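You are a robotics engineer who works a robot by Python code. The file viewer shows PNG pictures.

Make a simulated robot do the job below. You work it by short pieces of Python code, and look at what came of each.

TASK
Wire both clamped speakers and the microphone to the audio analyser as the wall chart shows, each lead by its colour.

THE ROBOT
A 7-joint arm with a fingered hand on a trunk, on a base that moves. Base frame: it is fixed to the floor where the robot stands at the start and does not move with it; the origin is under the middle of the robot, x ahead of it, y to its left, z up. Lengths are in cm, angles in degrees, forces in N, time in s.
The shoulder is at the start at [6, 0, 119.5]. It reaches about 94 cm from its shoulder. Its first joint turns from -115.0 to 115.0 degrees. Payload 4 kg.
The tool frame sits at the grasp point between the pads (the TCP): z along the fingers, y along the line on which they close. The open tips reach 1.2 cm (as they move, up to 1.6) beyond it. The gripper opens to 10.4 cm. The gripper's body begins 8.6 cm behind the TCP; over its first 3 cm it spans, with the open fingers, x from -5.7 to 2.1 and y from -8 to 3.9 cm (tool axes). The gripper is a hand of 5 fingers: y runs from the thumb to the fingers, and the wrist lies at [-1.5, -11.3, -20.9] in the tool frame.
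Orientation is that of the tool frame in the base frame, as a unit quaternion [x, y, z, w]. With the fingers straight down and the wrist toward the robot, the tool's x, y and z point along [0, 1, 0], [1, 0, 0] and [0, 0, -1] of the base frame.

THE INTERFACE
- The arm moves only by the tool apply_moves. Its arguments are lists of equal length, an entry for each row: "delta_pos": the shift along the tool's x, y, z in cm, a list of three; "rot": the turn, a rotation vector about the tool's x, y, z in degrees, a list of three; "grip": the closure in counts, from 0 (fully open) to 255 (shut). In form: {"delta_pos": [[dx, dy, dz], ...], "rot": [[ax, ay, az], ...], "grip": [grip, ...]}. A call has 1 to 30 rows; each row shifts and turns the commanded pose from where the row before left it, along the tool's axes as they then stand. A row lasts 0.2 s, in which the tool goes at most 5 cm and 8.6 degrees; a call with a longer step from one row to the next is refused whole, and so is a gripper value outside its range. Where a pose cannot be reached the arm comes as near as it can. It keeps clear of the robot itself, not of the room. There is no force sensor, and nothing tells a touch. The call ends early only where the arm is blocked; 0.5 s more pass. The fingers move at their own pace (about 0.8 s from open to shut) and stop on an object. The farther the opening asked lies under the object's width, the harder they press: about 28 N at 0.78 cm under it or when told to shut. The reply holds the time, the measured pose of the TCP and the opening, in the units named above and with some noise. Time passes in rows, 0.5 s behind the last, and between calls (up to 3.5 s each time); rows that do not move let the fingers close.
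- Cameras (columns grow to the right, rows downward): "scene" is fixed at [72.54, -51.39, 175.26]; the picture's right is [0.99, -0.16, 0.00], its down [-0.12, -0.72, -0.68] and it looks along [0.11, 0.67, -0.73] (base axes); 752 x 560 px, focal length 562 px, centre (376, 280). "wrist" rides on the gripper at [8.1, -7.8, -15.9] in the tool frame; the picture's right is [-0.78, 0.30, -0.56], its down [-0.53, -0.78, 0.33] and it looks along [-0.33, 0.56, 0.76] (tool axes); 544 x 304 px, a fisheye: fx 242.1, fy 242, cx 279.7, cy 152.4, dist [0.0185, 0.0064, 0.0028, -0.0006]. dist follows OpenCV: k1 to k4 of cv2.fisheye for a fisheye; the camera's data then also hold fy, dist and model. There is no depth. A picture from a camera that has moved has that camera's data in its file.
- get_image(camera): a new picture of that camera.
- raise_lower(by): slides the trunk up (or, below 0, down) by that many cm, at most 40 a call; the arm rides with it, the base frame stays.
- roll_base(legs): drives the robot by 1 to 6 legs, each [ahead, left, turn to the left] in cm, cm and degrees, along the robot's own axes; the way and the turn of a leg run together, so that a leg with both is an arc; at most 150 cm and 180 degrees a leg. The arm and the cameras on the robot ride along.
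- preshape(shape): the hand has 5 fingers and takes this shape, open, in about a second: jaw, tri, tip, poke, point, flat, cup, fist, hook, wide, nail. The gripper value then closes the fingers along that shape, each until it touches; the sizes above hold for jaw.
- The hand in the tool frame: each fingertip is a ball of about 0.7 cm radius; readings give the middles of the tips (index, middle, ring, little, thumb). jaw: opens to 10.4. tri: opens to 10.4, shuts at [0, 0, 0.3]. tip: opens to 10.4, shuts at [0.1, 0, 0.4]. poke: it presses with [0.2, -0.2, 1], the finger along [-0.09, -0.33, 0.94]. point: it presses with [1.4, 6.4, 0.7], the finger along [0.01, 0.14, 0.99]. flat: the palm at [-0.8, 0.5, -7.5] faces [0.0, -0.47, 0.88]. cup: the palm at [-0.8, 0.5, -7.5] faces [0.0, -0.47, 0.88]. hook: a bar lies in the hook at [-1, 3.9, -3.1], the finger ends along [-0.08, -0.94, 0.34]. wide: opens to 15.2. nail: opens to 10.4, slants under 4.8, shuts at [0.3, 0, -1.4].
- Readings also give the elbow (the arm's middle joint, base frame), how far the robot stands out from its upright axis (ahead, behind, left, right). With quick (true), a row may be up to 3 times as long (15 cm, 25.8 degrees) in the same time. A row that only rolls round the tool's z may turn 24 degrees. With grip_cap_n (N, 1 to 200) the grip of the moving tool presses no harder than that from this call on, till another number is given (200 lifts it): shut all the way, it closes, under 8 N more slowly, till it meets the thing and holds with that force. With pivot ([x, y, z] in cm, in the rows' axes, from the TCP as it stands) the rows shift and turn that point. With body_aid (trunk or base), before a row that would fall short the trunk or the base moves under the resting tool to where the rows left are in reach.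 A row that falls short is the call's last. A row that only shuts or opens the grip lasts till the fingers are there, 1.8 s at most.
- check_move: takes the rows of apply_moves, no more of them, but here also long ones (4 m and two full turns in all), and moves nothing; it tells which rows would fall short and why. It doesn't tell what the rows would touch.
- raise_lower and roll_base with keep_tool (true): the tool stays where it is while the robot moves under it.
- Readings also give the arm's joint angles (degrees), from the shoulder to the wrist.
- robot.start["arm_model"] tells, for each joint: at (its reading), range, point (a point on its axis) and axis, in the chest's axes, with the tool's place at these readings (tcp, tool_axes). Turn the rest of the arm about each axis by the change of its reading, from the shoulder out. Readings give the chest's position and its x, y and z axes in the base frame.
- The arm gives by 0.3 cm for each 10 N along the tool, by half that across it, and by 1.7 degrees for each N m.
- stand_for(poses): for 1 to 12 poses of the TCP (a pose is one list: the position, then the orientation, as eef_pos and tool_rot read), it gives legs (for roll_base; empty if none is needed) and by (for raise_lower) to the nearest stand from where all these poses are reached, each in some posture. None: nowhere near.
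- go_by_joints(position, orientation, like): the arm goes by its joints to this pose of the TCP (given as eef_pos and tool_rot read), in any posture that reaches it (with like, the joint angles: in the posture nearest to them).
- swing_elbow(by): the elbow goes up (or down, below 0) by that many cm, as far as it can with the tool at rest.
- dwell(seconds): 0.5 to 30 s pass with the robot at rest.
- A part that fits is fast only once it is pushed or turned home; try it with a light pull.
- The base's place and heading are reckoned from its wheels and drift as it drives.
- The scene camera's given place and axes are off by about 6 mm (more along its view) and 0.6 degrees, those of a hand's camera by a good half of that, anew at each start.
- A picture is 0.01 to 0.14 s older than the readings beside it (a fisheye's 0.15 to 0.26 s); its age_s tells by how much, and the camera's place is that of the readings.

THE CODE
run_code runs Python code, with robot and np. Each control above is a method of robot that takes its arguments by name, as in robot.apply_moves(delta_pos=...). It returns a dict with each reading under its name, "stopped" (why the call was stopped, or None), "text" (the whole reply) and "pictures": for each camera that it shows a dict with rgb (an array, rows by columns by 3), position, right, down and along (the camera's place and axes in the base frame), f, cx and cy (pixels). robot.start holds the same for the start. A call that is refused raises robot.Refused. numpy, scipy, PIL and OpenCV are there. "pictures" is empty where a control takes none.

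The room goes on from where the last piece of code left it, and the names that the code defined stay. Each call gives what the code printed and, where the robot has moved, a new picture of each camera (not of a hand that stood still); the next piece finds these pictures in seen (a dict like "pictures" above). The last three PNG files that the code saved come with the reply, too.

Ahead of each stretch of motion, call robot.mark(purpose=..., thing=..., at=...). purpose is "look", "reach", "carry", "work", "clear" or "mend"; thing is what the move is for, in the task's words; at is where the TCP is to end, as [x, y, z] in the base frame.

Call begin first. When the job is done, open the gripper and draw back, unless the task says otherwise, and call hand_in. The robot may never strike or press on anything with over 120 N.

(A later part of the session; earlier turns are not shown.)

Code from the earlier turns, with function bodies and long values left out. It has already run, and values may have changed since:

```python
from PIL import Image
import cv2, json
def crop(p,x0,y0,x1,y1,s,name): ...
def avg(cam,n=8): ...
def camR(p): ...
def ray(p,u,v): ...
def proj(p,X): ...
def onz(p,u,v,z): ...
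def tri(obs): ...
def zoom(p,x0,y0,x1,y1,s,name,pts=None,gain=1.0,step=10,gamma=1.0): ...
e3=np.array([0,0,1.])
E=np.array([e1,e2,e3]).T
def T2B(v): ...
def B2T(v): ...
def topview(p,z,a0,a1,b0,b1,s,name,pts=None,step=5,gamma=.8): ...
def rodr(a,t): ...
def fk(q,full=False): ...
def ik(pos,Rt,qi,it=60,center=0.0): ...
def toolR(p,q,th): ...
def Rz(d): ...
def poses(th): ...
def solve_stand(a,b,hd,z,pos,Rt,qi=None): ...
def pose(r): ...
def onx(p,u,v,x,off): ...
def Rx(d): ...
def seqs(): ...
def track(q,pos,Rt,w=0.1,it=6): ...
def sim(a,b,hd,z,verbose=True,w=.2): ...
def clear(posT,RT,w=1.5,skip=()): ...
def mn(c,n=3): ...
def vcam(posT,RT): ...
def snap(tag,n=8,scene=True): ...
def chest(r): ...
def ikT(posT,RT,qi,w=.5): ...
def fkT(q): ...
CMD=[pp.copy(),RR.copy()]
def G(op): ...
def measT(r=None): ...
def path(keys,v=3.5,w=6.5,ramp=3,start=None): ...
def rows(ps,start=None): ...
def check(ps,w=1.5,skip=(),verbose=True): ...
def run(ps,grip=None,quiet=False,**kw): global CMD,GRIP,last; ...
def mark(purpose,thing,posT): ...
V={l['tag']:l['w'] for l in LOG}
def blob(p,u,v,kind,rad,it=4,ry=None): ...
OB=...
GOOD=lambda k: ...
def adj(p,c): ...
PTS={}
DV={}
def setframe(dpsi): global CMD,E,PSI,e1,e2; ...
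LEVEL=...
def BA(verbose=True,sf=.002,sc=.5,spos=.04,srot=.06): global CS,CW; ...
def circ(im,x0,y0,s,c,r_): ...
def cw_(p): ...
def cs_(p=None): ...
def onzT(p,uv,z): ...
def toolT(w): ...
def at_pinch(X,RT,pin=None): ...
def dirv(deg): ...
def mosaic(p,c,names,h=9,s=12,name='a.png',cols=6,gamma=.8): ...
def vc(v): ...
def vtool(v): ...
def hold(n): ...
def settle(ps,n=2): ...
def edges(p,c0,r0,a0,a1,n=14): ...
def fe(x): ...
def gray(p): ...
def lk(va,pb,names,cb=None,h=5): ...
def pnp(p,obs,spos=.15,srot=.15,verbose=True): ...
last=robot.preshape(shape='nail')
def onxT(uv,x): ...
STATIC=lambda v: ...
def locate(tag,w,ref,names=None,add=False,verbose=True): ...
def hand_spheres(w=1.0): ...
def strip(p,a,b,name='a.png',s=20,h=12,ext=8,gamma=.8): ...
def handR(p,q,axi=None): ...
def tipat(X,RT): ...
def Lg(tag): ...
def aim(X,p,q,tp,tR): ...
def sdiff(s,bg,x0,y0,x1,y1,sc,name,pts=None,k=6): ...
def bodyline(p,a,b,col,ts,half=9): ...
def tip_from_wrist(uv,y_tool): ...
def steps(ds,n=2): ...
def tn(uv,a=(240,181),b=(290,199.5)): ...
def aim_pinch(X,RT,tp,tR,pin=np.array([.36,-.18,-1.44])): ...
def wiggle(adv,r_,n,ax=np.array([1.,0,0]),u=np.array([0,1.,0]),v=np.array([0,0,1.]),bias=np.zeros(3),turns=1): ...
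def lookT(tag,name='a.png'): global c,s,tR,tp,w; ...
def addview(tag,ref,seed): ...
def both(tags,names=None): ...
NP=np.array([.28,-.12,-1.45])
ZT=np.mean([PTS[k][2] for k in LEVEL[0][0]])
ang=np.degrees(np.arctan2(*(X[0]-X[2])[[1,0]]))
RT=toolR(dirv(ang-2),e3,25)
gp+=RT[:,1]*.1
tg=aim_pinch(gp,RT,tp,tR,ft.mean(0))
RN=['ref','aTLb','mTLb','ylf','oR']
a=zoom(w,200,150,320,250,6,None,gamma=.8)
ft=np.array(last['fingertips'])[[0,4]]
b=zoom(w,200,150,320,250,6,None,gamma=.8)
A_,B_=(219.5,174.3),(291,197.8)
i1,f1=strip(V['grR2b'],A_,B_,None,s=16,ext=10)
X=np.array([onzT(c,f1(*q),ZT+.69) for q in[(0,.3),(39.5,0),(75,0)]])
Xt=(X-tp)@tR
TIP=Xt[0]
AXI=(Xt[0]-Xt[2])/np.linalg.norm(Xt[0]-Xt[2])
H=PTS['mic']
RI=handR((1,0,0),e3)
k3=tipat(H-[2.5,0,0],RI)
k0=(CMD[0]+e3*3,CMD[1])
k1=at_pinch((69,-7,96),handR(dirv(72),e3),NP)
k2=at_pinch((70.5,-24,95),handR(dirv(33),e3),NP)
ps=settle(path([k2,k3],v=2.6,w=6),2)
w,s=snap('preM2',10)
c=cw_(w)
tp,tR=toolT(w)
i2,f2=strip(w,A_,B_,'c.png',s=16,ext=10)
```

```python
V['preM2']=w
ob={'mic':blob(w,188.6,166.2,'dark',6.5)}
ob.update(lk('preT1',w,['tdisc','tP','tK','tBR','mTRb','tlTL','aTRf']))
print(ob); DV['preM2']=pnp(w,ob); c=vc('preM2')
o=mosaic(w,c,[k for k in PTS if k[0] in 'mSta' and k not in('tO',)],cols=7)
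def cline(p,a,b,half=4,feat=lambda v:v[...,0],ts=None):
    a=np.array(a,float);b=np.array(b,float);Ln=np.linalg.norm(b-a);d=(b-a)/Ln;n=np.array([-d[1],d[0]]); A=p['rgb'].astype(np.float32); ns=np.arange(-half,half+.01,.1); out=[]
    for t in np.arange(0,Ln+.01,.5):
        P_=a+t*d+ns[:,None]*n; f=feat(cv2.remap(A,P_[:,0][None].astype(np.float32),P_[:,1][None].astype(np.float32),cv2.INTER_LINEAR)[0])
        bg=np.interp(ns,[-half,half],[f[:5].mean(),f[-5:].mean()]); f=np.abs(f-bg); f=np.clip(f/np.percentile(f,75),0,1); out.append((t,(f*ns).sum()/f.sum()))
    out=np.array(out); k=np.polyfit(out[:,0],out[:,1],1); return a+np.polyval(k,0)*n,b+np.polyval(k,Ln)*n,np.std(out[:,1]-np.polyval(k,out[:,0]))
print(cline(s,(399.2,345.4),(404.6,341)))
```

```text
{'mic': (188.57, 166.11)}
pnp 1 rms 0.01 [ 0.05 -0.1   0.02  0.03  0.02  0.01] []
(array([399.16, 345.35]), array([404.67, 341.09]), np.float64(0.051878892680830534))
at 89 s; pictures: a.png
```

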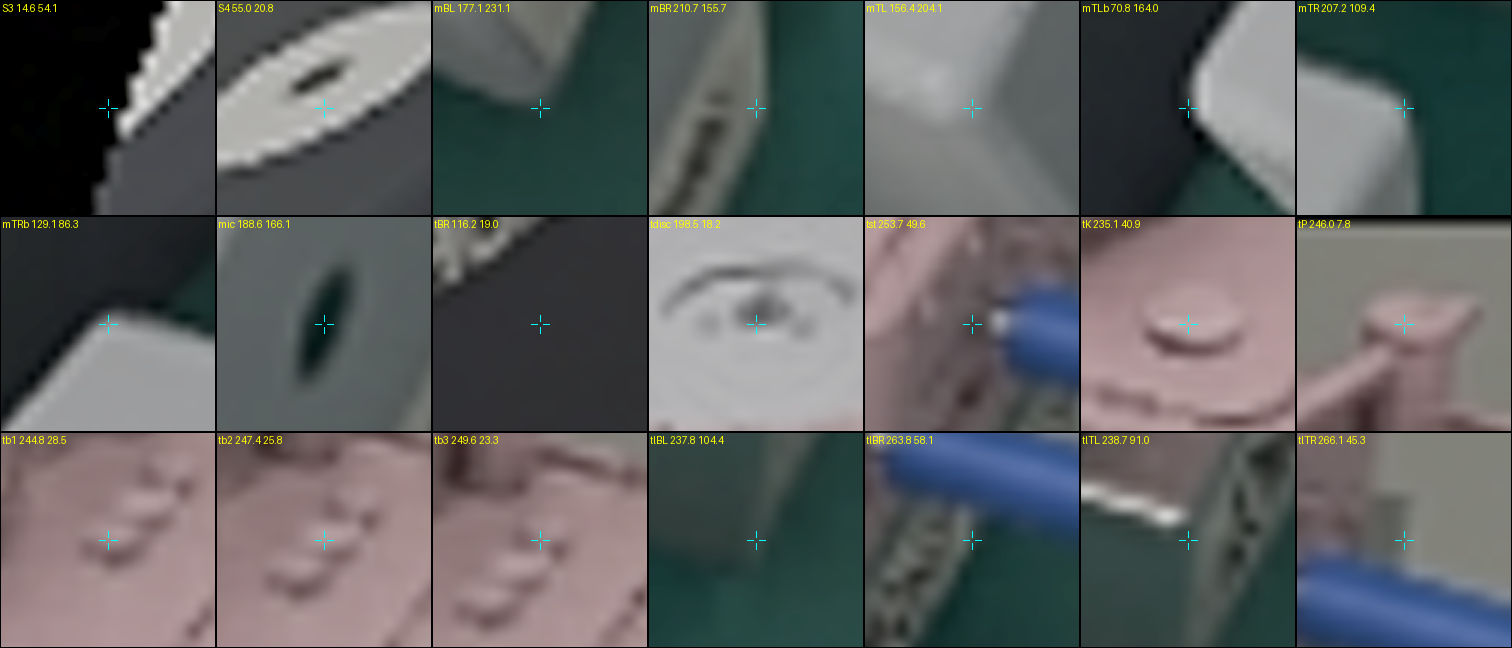

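```python
ob.update(S4=(54.5,18.2),tdisc=(198.9,17.2),tK=(235.4,40.2),tP=(245.7,7.0),mBL=(177.3,230.9),mBR=(211.3,156),mTLb=(71,162.8),mTR=(207.2,108.3),mTRb=(128.6,85.2),tb1=(245,28))
OB['preM2']=ob
OB.pop('inT8',None); OB['hovR2'].pop('R2',None)
BA(verbose='g',spos=.15,srot=.2)
def axis3(c,wpts,sa,sb):
    cs=cs_(); o_,d1=ray(cs,*sa); d2=ray(cs,*sb)[1]; n=np.cross(d1,d2); out=[]
    for q in wpts:
        o2,d=ray(c,*q); out.append(B2T(o2+d*((o_-o2)@n)/(d@n)))
    return np.array(out)
c=vc('preM2'); tp,tR=vtool('preM2'); H=PTS['mic']
X=axis3(c,[f2(-1,-1.5),f2(20,-1.0),f2(39.3,-.55),f2(75,-.2)],(399.16,345.35),(404.67,341.09)); print(X,'hole',H); print((X-tp)@tR, Xt)
print(proj(c,T2B(H))-ob['mic'],proj(cs_(),T2B(H))-OB['scene']['mic'],proj(cs_(),X@E.T))
```

```text
cost 179.78049128641044 330
CW [ 0.45  0.18  0.19 -0.17  0.13 -0.07 -0.   -0.14  0.02] f% -0.1357934672965878 [0.03 0.04 0.06 0.12 0.13 0.11]
CS [-0.02 -0.2   0.09  0.57 -0.69 -0.6   0.    0.06  0.07] f% 0.0677723445897262
scene rms 0.24 None []
stand rms 0.3 [-0.01  0.09  0.06 -0.09  0.03  0.05] [('mTL', [0.2, 1.2])]
wp1 rms 0.24 [ 0.07 -0.05  0.07 -0.03  0.06 -0.07] [('aTRf', [-0.6, -0.6]), ('oB', [-0.7, -0.5])]
wp2 rms 0.24 [-0.05  0.02 -0.07  0.    0.06 -0.12] []
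hovB2 rms 0.18 [-0.17  0.01  0.03  0.01 -0.12 -0.02] []
dnB2 rms 0.19 [-0.1  -0.08  0.05  0.08 -0.14  0.03] []
preT1 rms 0.28 [ 0.16 -0.15 -0.11  0.21 -0.15  0.07] [('tO', [0.1, -1.2])]
hovR2 rms 0.12 [ 0.02 -0.08  0.18  0.   -0.12  0.04] []
preM2 rms 0.23 [-0.03 -0.08  0.09  0.02  0.2  -0.14] []
S1 [100.63 -26.54  97.66] [0.12 0.09 0.1 ]
S2 [100.62 -31.54  97.66] [0.12 0.09 0.1 ]
S3 [100.62 -36.53  97.66] [0.12 0.09 0.1 ]
S4 [100.61 -41.54  97.66] [0.12 0.09 0.1 ]
S5 [100.6  -46.54  97.66] [0.12 0.1  0.1 ]
mic [ 83.53 -36.5   90.18] [0.08 0.07 0.1 ]
ref [ 83.55 -19.05  90.77] [0.09 0.08 0.1 ]
tst [ 83.51 -52.05  90.75] [0.09 0.09 0.1 ]
[[ 81.15 -36.82  90.19]
 [ 79.58 -36.83  90.12]
 [ 78.15 -36.83  90.04]
 [ 75.49 -36.84  89.9 ]] hole [ 83.53 -36.5   90.18]
[[ 4.35 -0.5   0.4 ]
 [ 2.89 -0.41 -0.19]
 [ 1.56 -0.33 -0.71]
 [-0.92 -0.19 -1.69]] [[ 4.25 -0.61  0.4 ]
 [ 1.59 -0.43 -0.84]
 [-0.78 -0.34 -1.94]]
[ 0.03 -0.17] [-0.14  0.06] [[407.68 338.76]
 [401.69 343.4 ]
 [396.14 347.69]
 [385.61 355.82]]
at 89 s; pictures: none, as the robot has not moved
```

```python
Xt=(X-tp)@tR; TIP=Xt[0]; AXI=(Xt[0]-Xt[3])/np.linalg.norm(Xt[0]-Xt[3])
tg=aim(H-[.5,0,0],(1,0,0),e3,tp,tR); print(mn(clear(*tg)))
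run(settle(path([tg],v=.9,w=2,ramp=2),2))
w,s=snap('preM3',10)
MN=['mic','mTLb','mTR','mTRb','mBL','mBR','tK','tdisc','S4','tP']
c,tp,tR=locate('preM3',w,'preM2',MN); print('tip',tp+tR@TIP,'hole',H)
i2,f2=strip(w,A_,B_,'a.png',s=15,ext=14)
print(tn(proj(c,T2B(H)),A_,B_),tn(proj(c,T2B(H-[3,0,0])),A_,B_))
pts=proj(cs_(),[T2B(tp+tR@(TIP-AXI*t)) for t in(0,1,2)]+[T2B(H)])
Image.fromarray(np.hstack([zoom(s,398,322,424,348,28,None,gamma=.8,step=2,pts=pts),sdiff(s,Lg('preM1')['s'],398,322,424,348,28,None,pts=pts,k=3)])).save('b.png')
```

```text
[('lid', 4.1), ('mic', 4.2), ('table', 4.3)]
t 90.4 at [ 78.81 -36.5   88.68] err [-0.03  0.13 -0.21] [-0.11 -0.02  0.12] open 0.7 tips [0.39, 0.94, -1.27] [0.35, -1.34, -1.48] q [24.9, 77.6, 34.2, 104.5, 55.4, -67.1, 6.2] trunk [34.26, -2.33, 129.37]
pnp 7 rms 0.22 [ 0.03 -0.12 -0.01  0.01  0.25 -0.15] []
tool-CMD [-0.04  0.02 -0.12] [-0.28  0.2   0.13]
tip [ 83.01 -36.32  90.02] hole [ 83.53 -36.5   90.18]
[-8.03 -4.88] [32.21 -3.72]
at 90 s; pictures: scene, wrist, a.png, b.png
```

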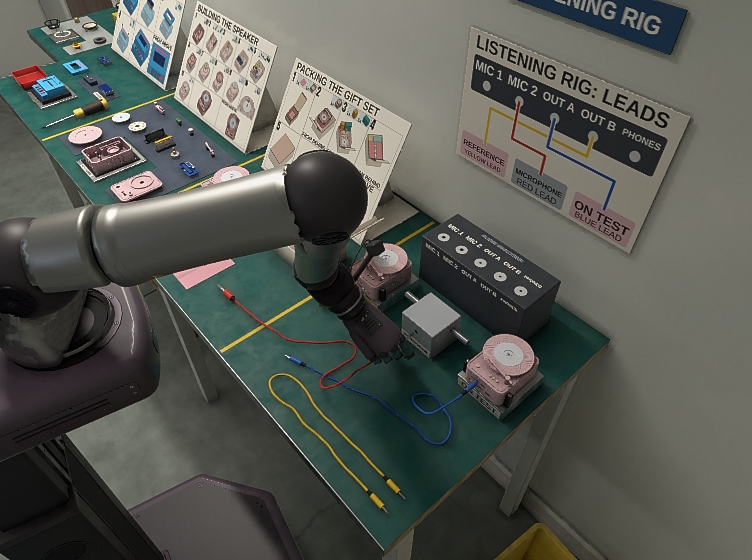

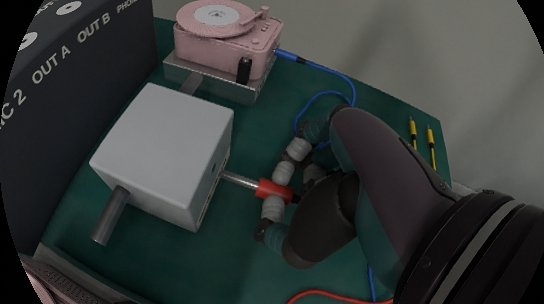

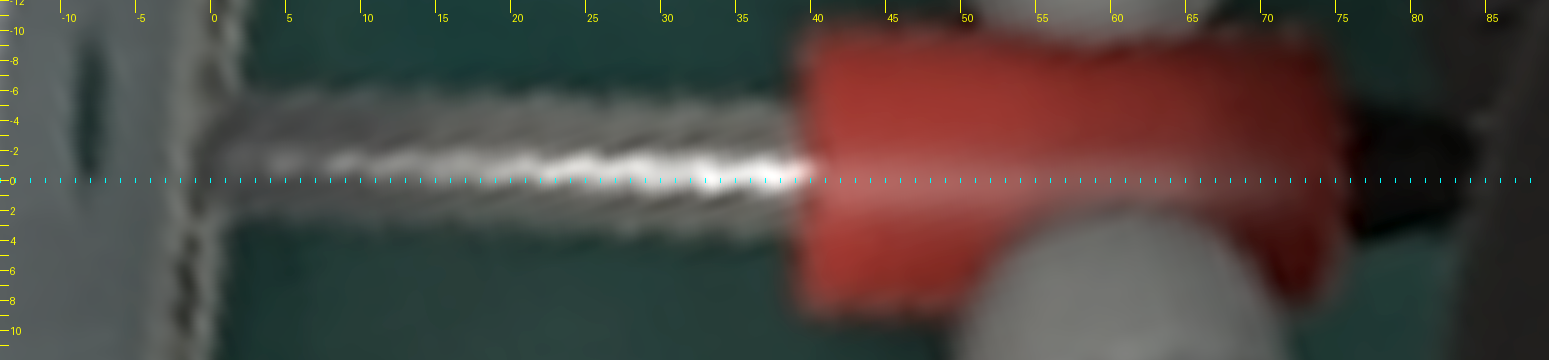

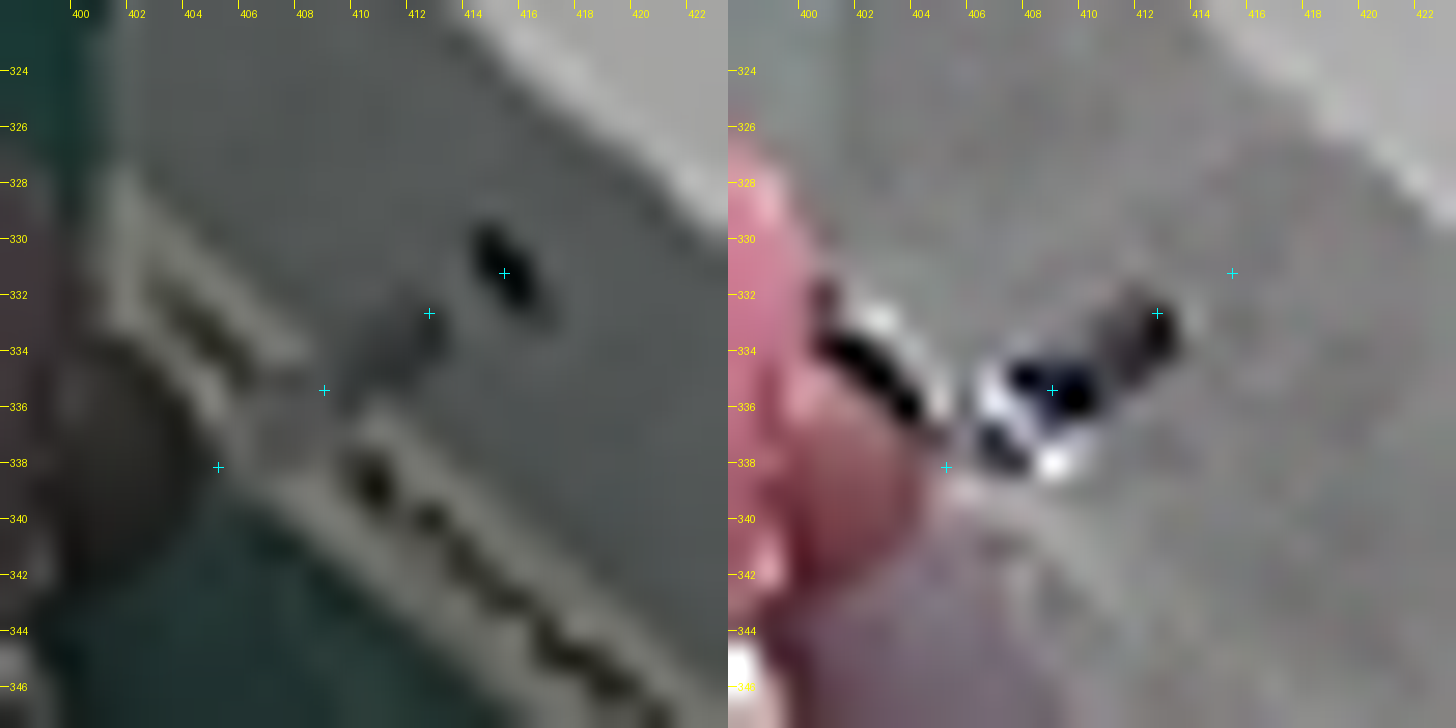

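```python
run(steps([(.1,-.09,.1),(.1,-.08,.09)]))
w,s=snap('preM4',10)
c,tp,tR=locate('preM4',w,'preM2',MN); print('tip',tp+tR@TIP,'hole',H)
i2,f2=strip(w,A_,B_,'a.png',s=15,ext=14)
print(tn(proj(c,T2B(H)),A_,B_),tn(proj(c,T2B(H-[3,0,0])),A_,B_))
pts=proj(cs_(),[T2B(tp+tR@(TIP-AXI*t)) for t in(0,1,2)]+[T2B(H)])
Image.fromarray(np.hstack([zoom(s,398,322,424,348,28,None,gamma=.8,step=2,pts=pts),sdiff(s,Lg('preM1')['s'],398,322,424,348,28,None,pts=pts,k=3)])).save('b.png')
```

```text
t 91.3 at [ 79.1  -36.7   88.93] err [ 0.05  0.09 -0.15] [-0.14 -0.13  0.11] open 0.7 tips [0.39, 0.94, -1.27] [0.35, -1.34, -1.48] q [25.1, 77.3, 34.2, 104.5, 55.5, -66.9, 5.8] trunk [34.26, -2.33, 129.37]
pnp 6 rms 0.15 [ 0.04 -0.    0.03  0.02  0.05  0.04] []
tool-CMD [-0.12  0.03 -0.11] [-0.14  0.01  0.07]
tip [ 83.13 -36.48  90.23] hole [ 83.53 -36.5   90.18]
[-6.22 -1.56] [33.8  -0.51]
at 91 s; pictures: scene, wrist, a.png, b.png
```

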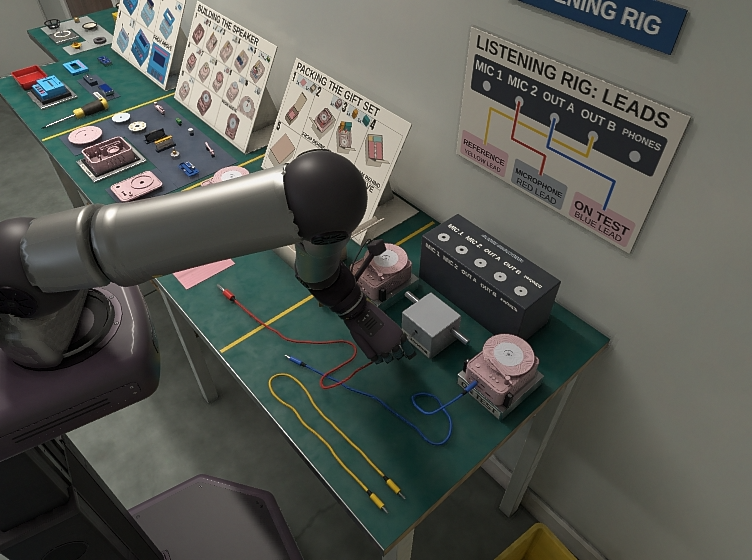

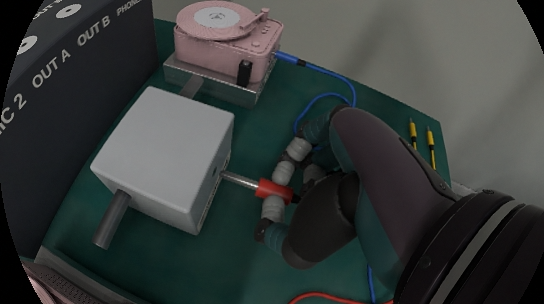

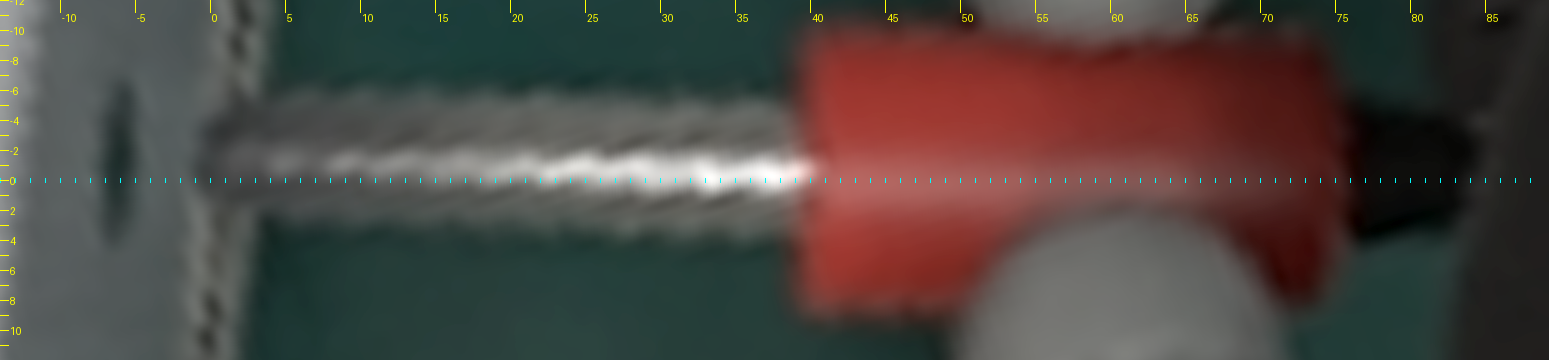

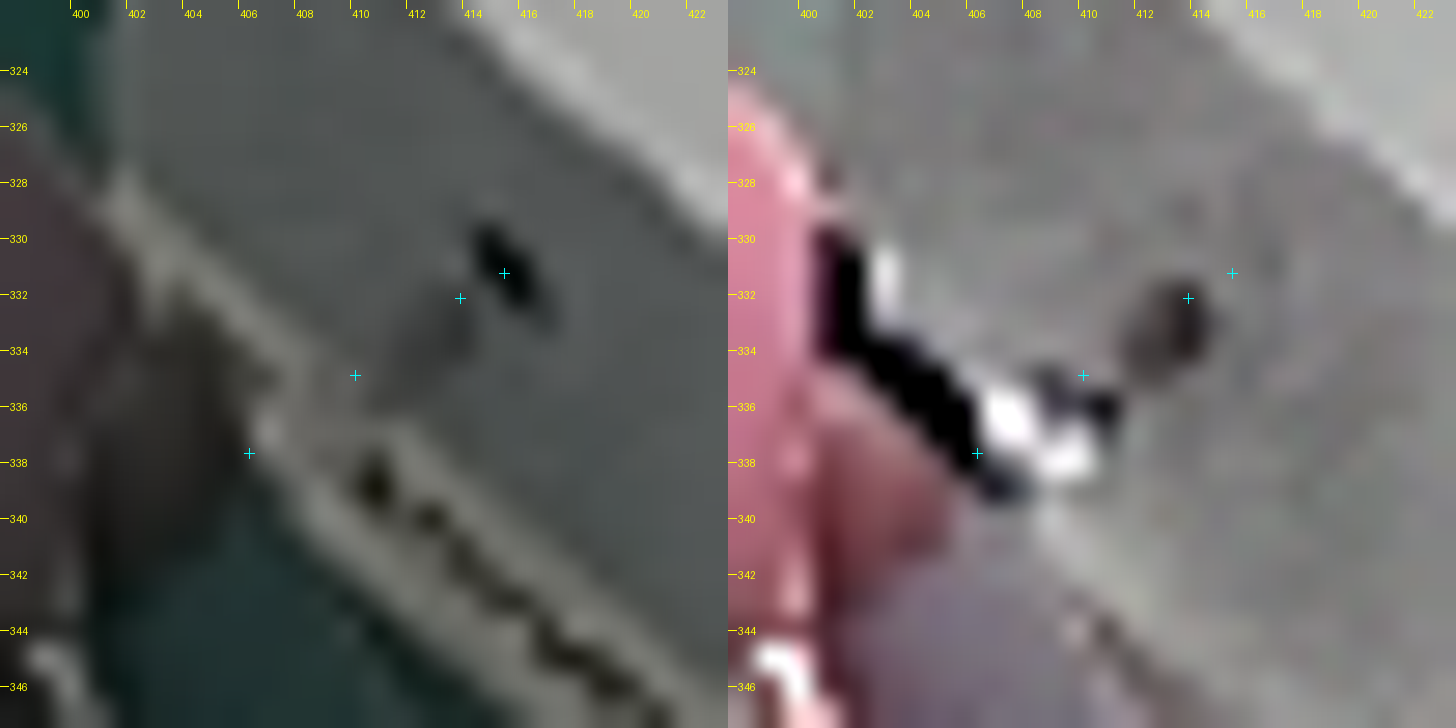

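```python
mark('work','red lead plug into microphone',CMD[0]+[3.4,0,0])
run(steps([(.2,0,0),(.2,0,0),(.2,0,0),(.3,0,0),(.4,0,0),(.4,0,0)],1))
def lookH(tag,ref,names,name='a.png',Ln=5.5,ax=np.array([1.,0,0])):
    global w,s,c,tp,tR
    w,s=snap(tag,8); c,tp,tR=locate(tag,w,ref,names)
    a,b=proj(c,[T2B(H),T2B(H-ax*Ln)]); im,f=strip(w,a,b,name,ext=14,s=15,h=14); print('px/cm',np.linalg.norm(proj(c,T2B(H-ax))-a),'tip if not slipped',tp+tR@TIP,'hole',H); return im
lookH('inM1','preM2',MN);
```

```text
t 93.0 at [ 80.51 -36.74  89.15] err [-0.23  0.06  0.07] [-0.05 -0.16  0.24] open 0.71 tips [0.42, 1.02, -1.42] [0.19, -1.31, -1.51] q [24.2, 77.4, 34.6, 101.6, 57.3, -65.9, 3.3] trunk [34.24, -2.4, 129.42]
pnp 4 rms 0.09 [ 0.14  0.   -0.04  0.03  0.03  0.01] []
tool-CMD [-0.26 -0.03  0.03] [-0.24  0.1   0.15]
px/cm 13.359626040319293 tip if not slipped [ 84.69 -36.53  90.37] hole [ 83.53 -36.5   90.18]
at 93 s; pictures: scene, wrist, a.png
```

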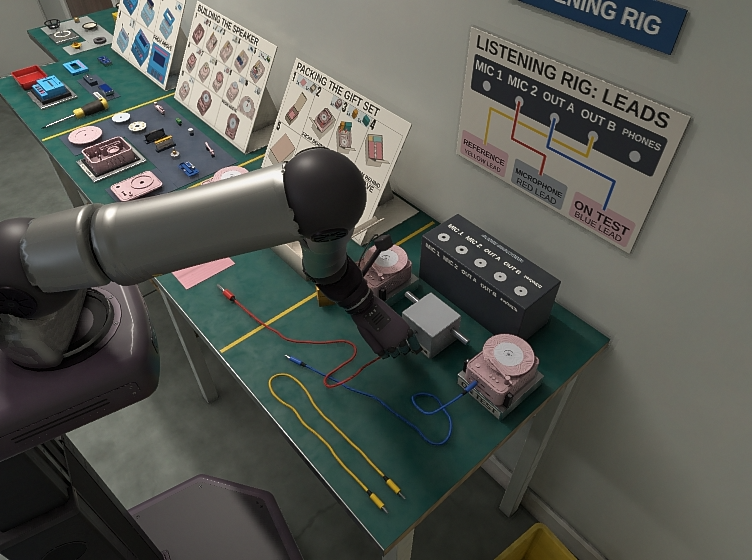

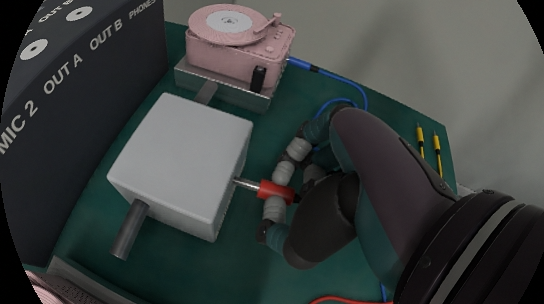

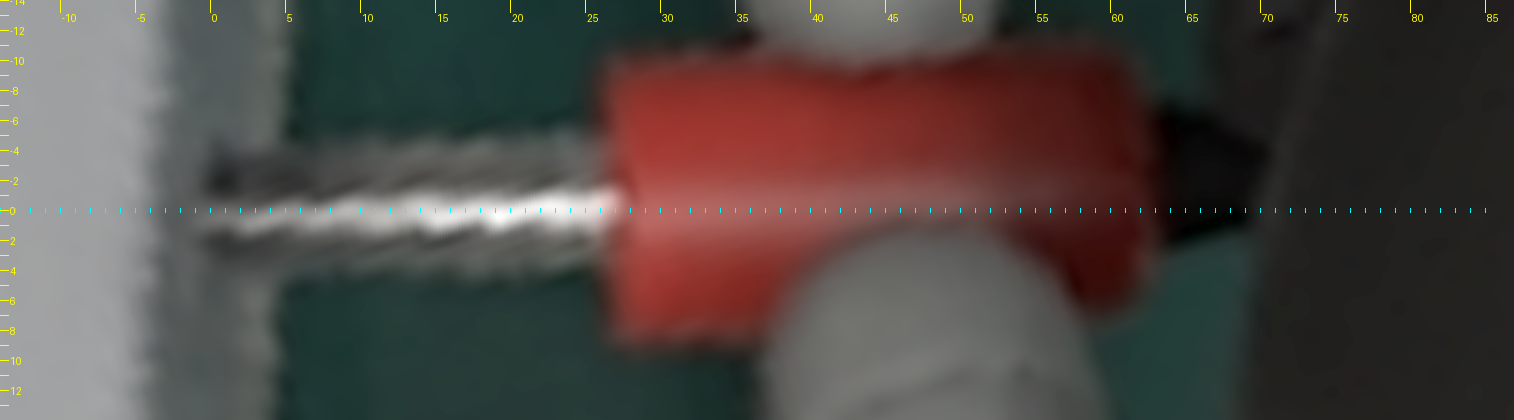

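```python
run(steps([(.1,.03,-.12),(.25,0,-.1),(.4,0,0),(.4,0,0),(.4,0,0),(.3,0,0)],2),grip_cap_n=14)
lookH('inM2','preM2',MN);
```

```text
t 94.9 at [ 82.15 -36.65  88.94] err [-0.44  0.11  0.08] [-0.16 -0.12  0.22] open 0.76 tips [0.41, 0.92, -1.41] [0.13, -1.28, -1.66] q [23.1, 78.2, 34.9, 98.3, 58.7, -65.2, 1.2] trunk [34.19, -2.43, 129.42]
pnp 4 rms 0.11 [ 0.02 -0.11  0.01  0.1  -0.01 -0.01] []
tool-CMD [-0.48 -0.01  0.06] [-0.24  0.08  0.21]
px/cm 13.500347126528986 tip if not slipped [ 86.32 -36.47  90.17] hole [ 83.53 -36.5   90.18]
at 95 s; pictures: scene, wrist, a.png
```

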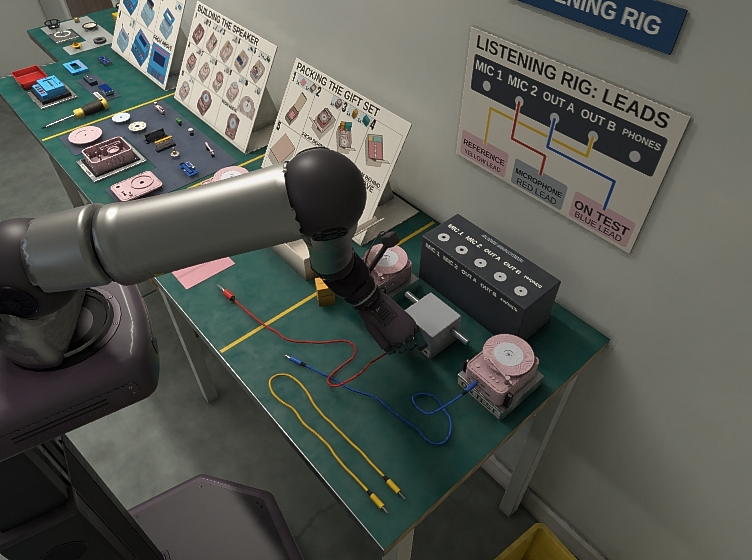

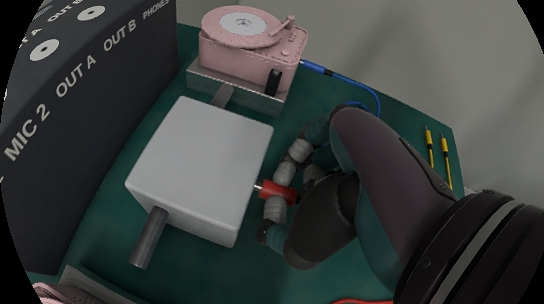

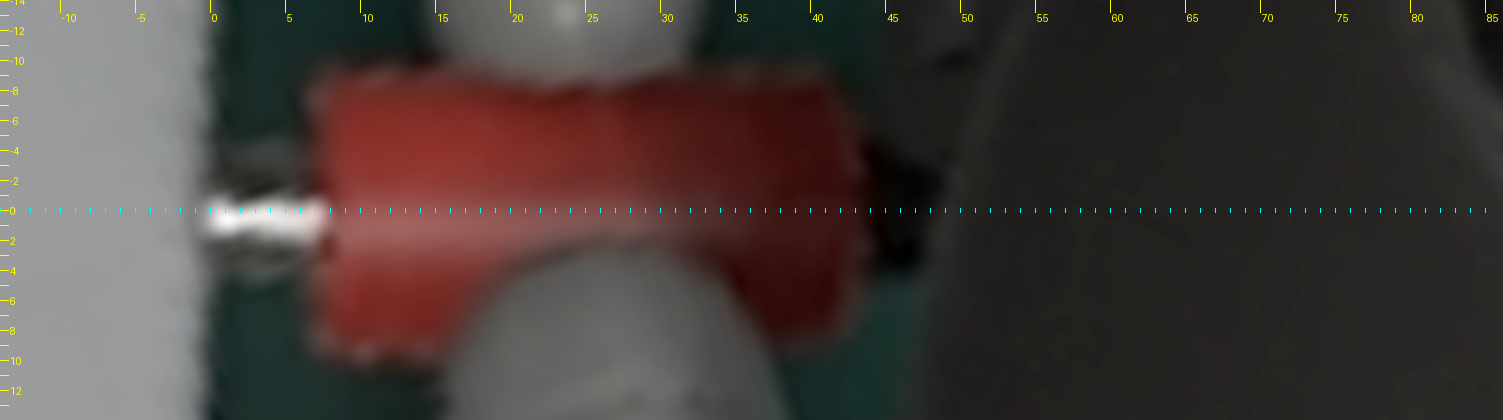

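```python
run(steps([(.15,0,0),(.2,0,-.02),(.2,0,-.02),(.1,0,0)],3),grip_cap_n=20)
lookH('inM3','preM2',MN);
```

```text
t 96.4 at [ 82.59 -36.74  88.82] err [-0.65  0.02  0.  ] [-0.13 -0.02  0.23] open 0.65 tips [0.41, 0.92, -1.41] [0.21, -1.37, -1.5] q [22.7, 78.4, 34.9, 97.1, 59.2, -64.9, 0.5] trunk [33.93, -2.45, 129.44]
pnp 4 rms 0.18 [ 0.16 -0.01 -0.08  0.05  0.01  0.02] []
tool-CMD [-0.6   0.01  0.04] [-0.17 -0.06  0.1 ]
px/cm 13.498303443653484 tip if not slipped [ 86.85 -36.46  90.12] hole [ 83.53 -36.5   90.18]
at 96 s; pictures: scene, wrist, a.png
```

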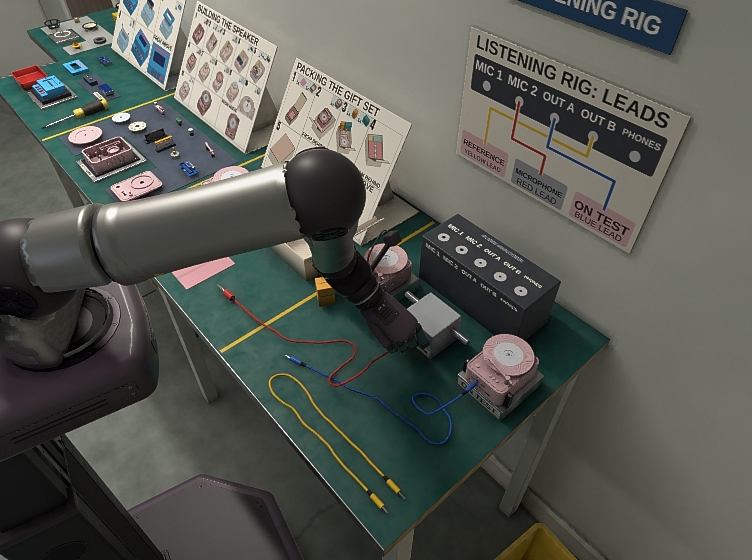

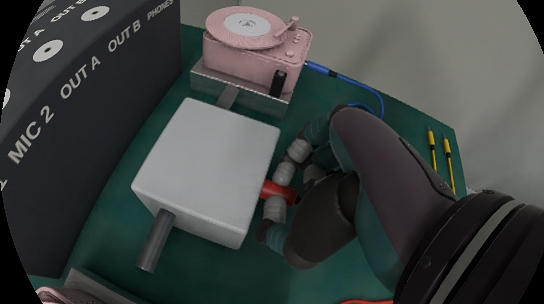

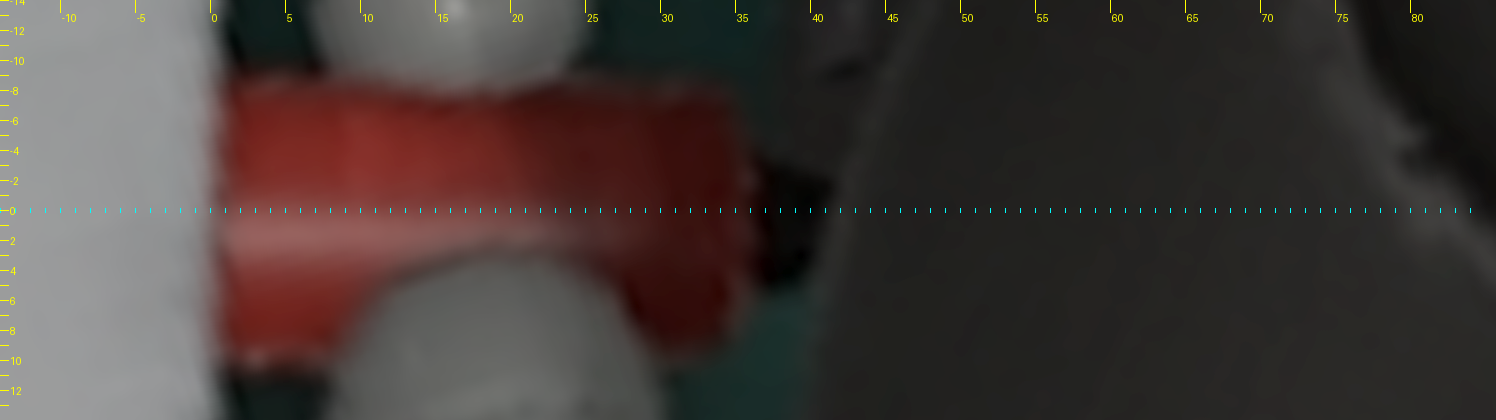

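```python
run(steps([(-.3,0,0),(-.25,0,0),(-.2,0,0)],1),grip_cap_n=8)
lookH('inM4','preM2',MN);
```

```text
t 97.8 at [ 82.55 -36.74  88.88] err [0.05 0.02 0.06] [-0.08 -0.15  0.35] open 0.66 tips [0.42, 0.9, -1.29] [0.32, -1.39, -1.51] q [22.9, 78.1, 34.8, 97.9, 58.8, -65.0, 1.0] trunk [34.09, -2.37, 129.34]
pnp 4 rms 0.09 [ 0.02 -0.05 -0.    0.05 -0.    0.02] []
tool-CMD [ 0.04 -0.02  0.09] [-0.31 -0.05  0.36]
px/cm 13.48169429547908 tip if not slipped [ 86.73 -36.47  90.18] hole [ 83.53 -36.5   90.18]
at 98 s; pictures: scene, wrist, a.png
```

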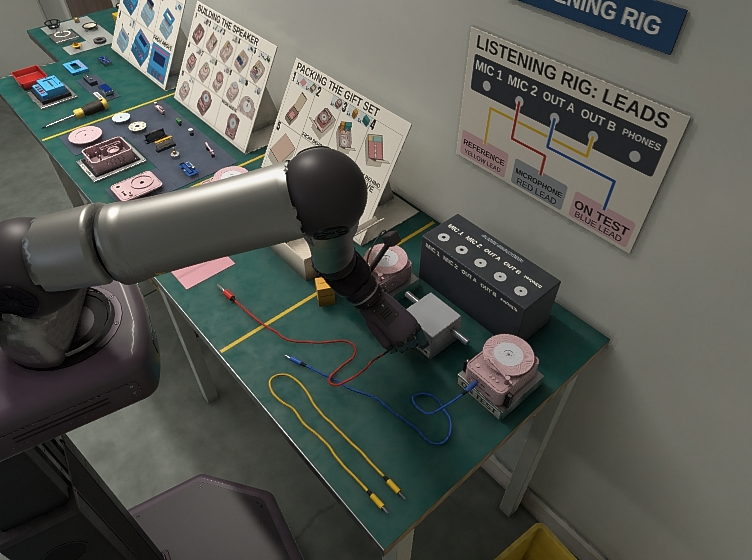

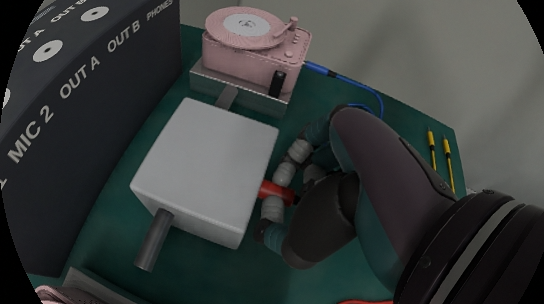

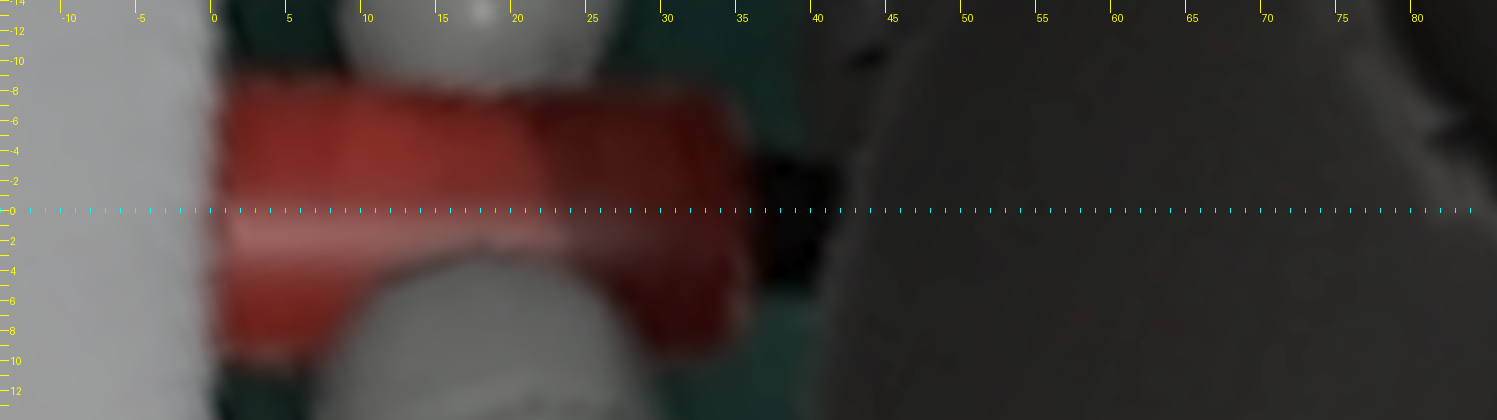

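```python
ZT=np.mean([PTS[k][2] for k in LEVEL[0][0]]); print(ZT)
cs=cs_()
for nm,pts in[('Y2',[(404.3,498.3),(398.1,491.2),(387.3,480.2)]),('Y1',[(387.5,512.5),(381.8,505.8),(371.3,494.5)])]:
    X=np.array([onzT(cs,q,ZT+.45) for q in pts]); print(nm,X,np.degrees(np.arctan2(*(X[0]-X[2])[[1,0]])))
print(PTS['Y2'])
p0=CMD[0]+[.1,0,0]
k1=(p0+[-2,0,4],CMD[1]); k2=at_pinch((69,-44,96),toolR(dirv(-40),e3,26),NP); k3=at_pinch((61,-54.4,ZT+3.6),toolR(dirv(-98),e3,26),NP)
ps=[(p0,CMD[1])]*2+settle(path([k1,k2,k3],v=3.4,w=7,start=(p0,CMD[1])),2); t=check(ps,2); print({k:v for k,v in t.items() if k not in('text','pictures')})
```

```text
85.36581887459585
Y2 [[ 61.   -57.45  85.82]
 [ 61.04 -55.95  85.82]
 [ 60.96 -53.43  85.82]] -89.50095182414306
Y1 [[ 57.46 -57.35  85.82]
 [ 57.49 -55.96  85.82]
 [ 57.43 -53.49  85.82]] -89.58085033728447
[ 61.01 -54.69  85.75]
21 rows [('mic', 0.4), ('lid', 1.3), ('table', 3.0), ('ref', 6.3)] every row is in reach
fingertips at the last pose, as now bent (base frame): [[79.8, -13.1, 88.8], [79.5, -9.9, 92.4], [79.0, -8.2, 92.3], [78.5, -7.0, 92.2], [81.8, -12.1, 89.0]]
{'stopped': None, 'every row is in reach': '', 'fingertips at the last pose, as now bent (base frame)': [[79.8, -13.1, 88.8], [79.5, -9.9, 92.4], [79.0, -8.2, 92.3], [78.5, -7.0, 92.2], [81.8, -12.1, 89.0]]}
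at 98 s; pictures: scene, wrist
```

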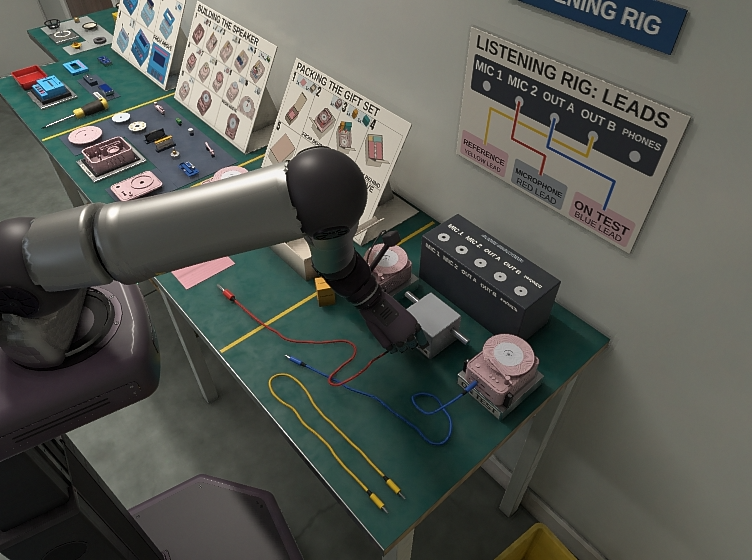

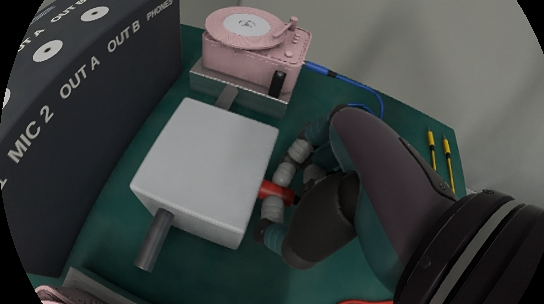

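```python
k1=(p0+[-2.5,-.3,3.2],CMD[1]); k2=at_pinch((70,-45,96),toolR(dirv(-18),e3,25),NP)
ps=[(p0,CMD[1])]*2+settle(path([k1,k2,k3],v=3.4,w=7,start=(p0,CMD[1])),2); t=check(ps,2)
print([round(clear(a,b)['lid'],1) for a,b in ps])
mark('clear','red lead plug',k1[0])
run(ps[:2],187,quiet=True); print(last['opening'])
mark('reach','yellow lead plug',k3[0])
run(ps[2:],[187]*8+[205]*(len(ps)-10))
w,s=snap('hovY2',8); c=cw_(w)
zoom(w,200,130,360,290,7,'a.png',gamma=.8,pts=proj(c,[T2B(PTS['Y2'])]))
topview(cs_(s),ZT+.3,52,100,-62,15,16,'c.png');
```

```text
23 rows [('mic', 0.4), ('lid', 1.3), ('table', 3.0), ('ref', 6.3)] every row is in reach
fingertips at the last pose, as now bent (base frame): [[79.8, -13.2, 88.8], [79.5, -9.9, 92.4], [79.0, -8.3, 92.2], [78.5, -7.0, 92.2], [81.8, -12.1, 89.0]]
[np.float64(1.3), np.float64(1.3), np.float64(2.1), np.float64(3.8), np.float64(6.2), np.float64(8.8), np.float64(11.3), np.float64(13.6), np.float64(14.1), np.float64(14.1), np.float64(14.2), np.float64(14.4), np.float64(14.7), np.float64(15.2), np.float64(15.7), np.float64(16.4), np.float64(17.3), np.float64(18.3), np.float64(19.4), np.float64(20.2), np.float64(20.6), np.float64(20.6), np.float64(20.6)]
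2.79
t 103.7 at [ 60.76 -54.81  87.47] err [-0.07 -0.04 -0.07] [0.03 0.14 0.14] open 2.13 tips [0.29, 1.72, -1.42] [0.15, -1.81, -1.43] q [46.3, 84.2, 36.5, 82.6, 102.6, -82.6, 33.4] trunk [34.28, -2.59, 129.53]
at 104 s; pictures: scene, wrist, a.png, c.png
```

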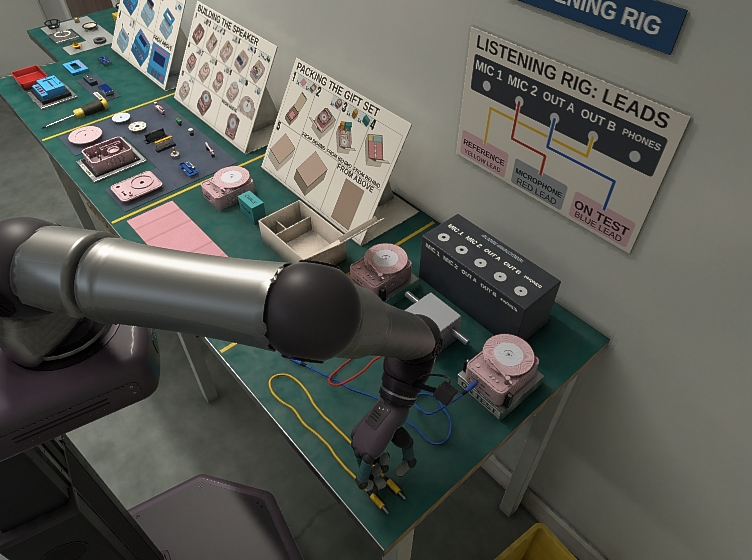

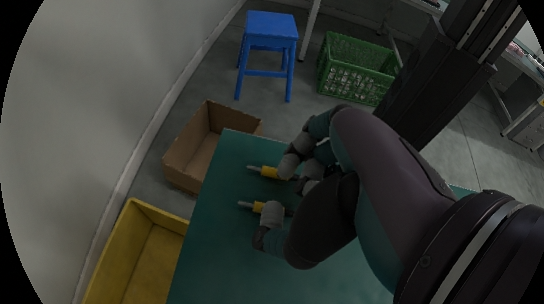

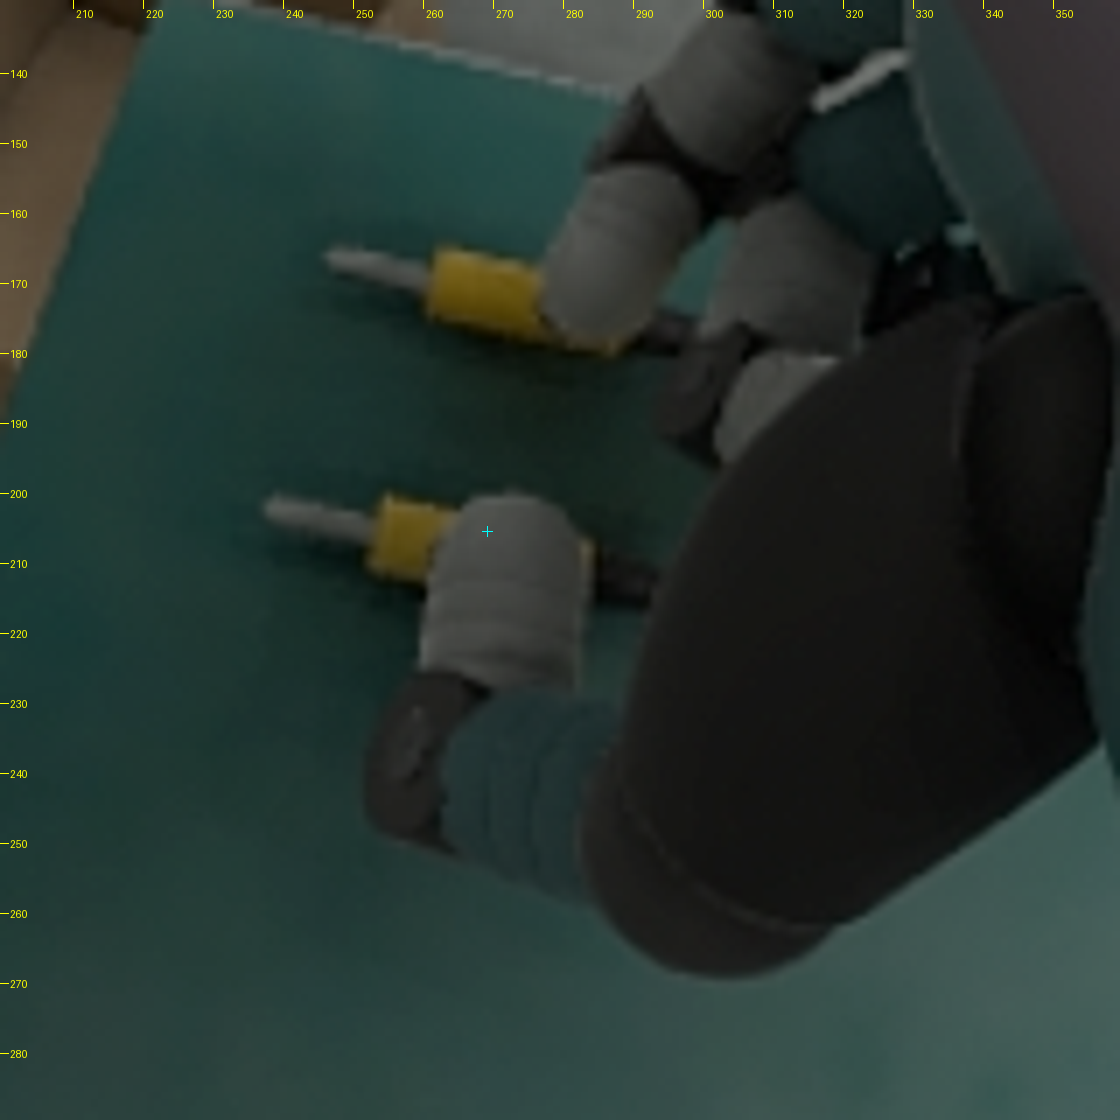

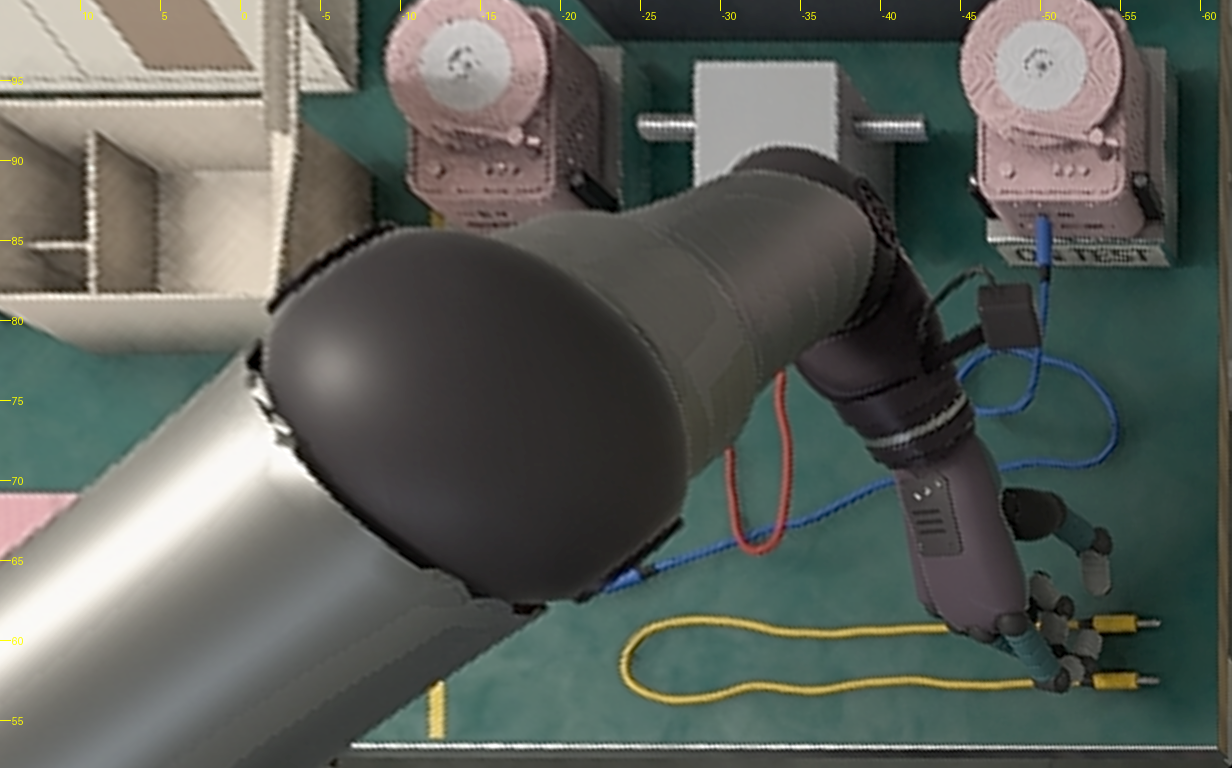

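```python
V['hovY2']=w
cs=cs_(); zy=ZT+.42
YP={'Y2t':((404.3,498.3),(237,202)),'Y2f':((398.1,491.2),(253,205.8)),'Y1t':((387.5,512.5),(246,166.2)),'Y1f':((381.8,505.8),(260.8,169.9)),'tFR':((383.5,550),(223.3,128.2))}
for k,(a,b) in YP.items():
    PTS[k]=onzT(cs,a,zy if k!='tFR' else ZT); OB['scene'][k]=a
ob={k:v[1] for k,v in YP.items()}
DV['hovY2']=pnp(w,ob); c=vc('hovY2'); tp,tR=vtool('hovY2'); ft=np.array(last['fingertips'])[[0,4]]; F=tp+ft@tR.T; print(tp-CMD[0],F)
im=zoom(s,355,440,425,520,14,None,gamma=.55)
for X,r_ in zip(F,(.64,.73)): circ(im,355,440,14,proj(cs,T2B(X)),562*r_/np.linalg.norm(T2B(X)-cs['position']))
im.save('a.png')
zoom(w,205,115,305,225,9,'b.png',gamma=.6,pts=proj(c,[T2B(PTS[k]) for k in YP]))
for nm,a,b in[('lid',Lg('stand')['s'],s)]: 
    Image.fromarray(np.hstack([zoom(a,300,205,400,310,6,None),zoom(b,300,205,400,310,6,None)])).save('c.png')
```

```text
pnp 5 rms 0.69 [ 0.16 -0.29 -0.22  0.11  0.01  0.04] [('Y2t', [-0.7, -0.7]), ('Y1t', [0.8, 0.7]), ('tFR', [-1.2, -0.8])]
[-0.31 -0.06  0.27] [[ 58.87 -54.23  89.22]
 [ 62.38 -54.59  89.15]]
at 104 s; pictures: a.png, b.png, c.png
```

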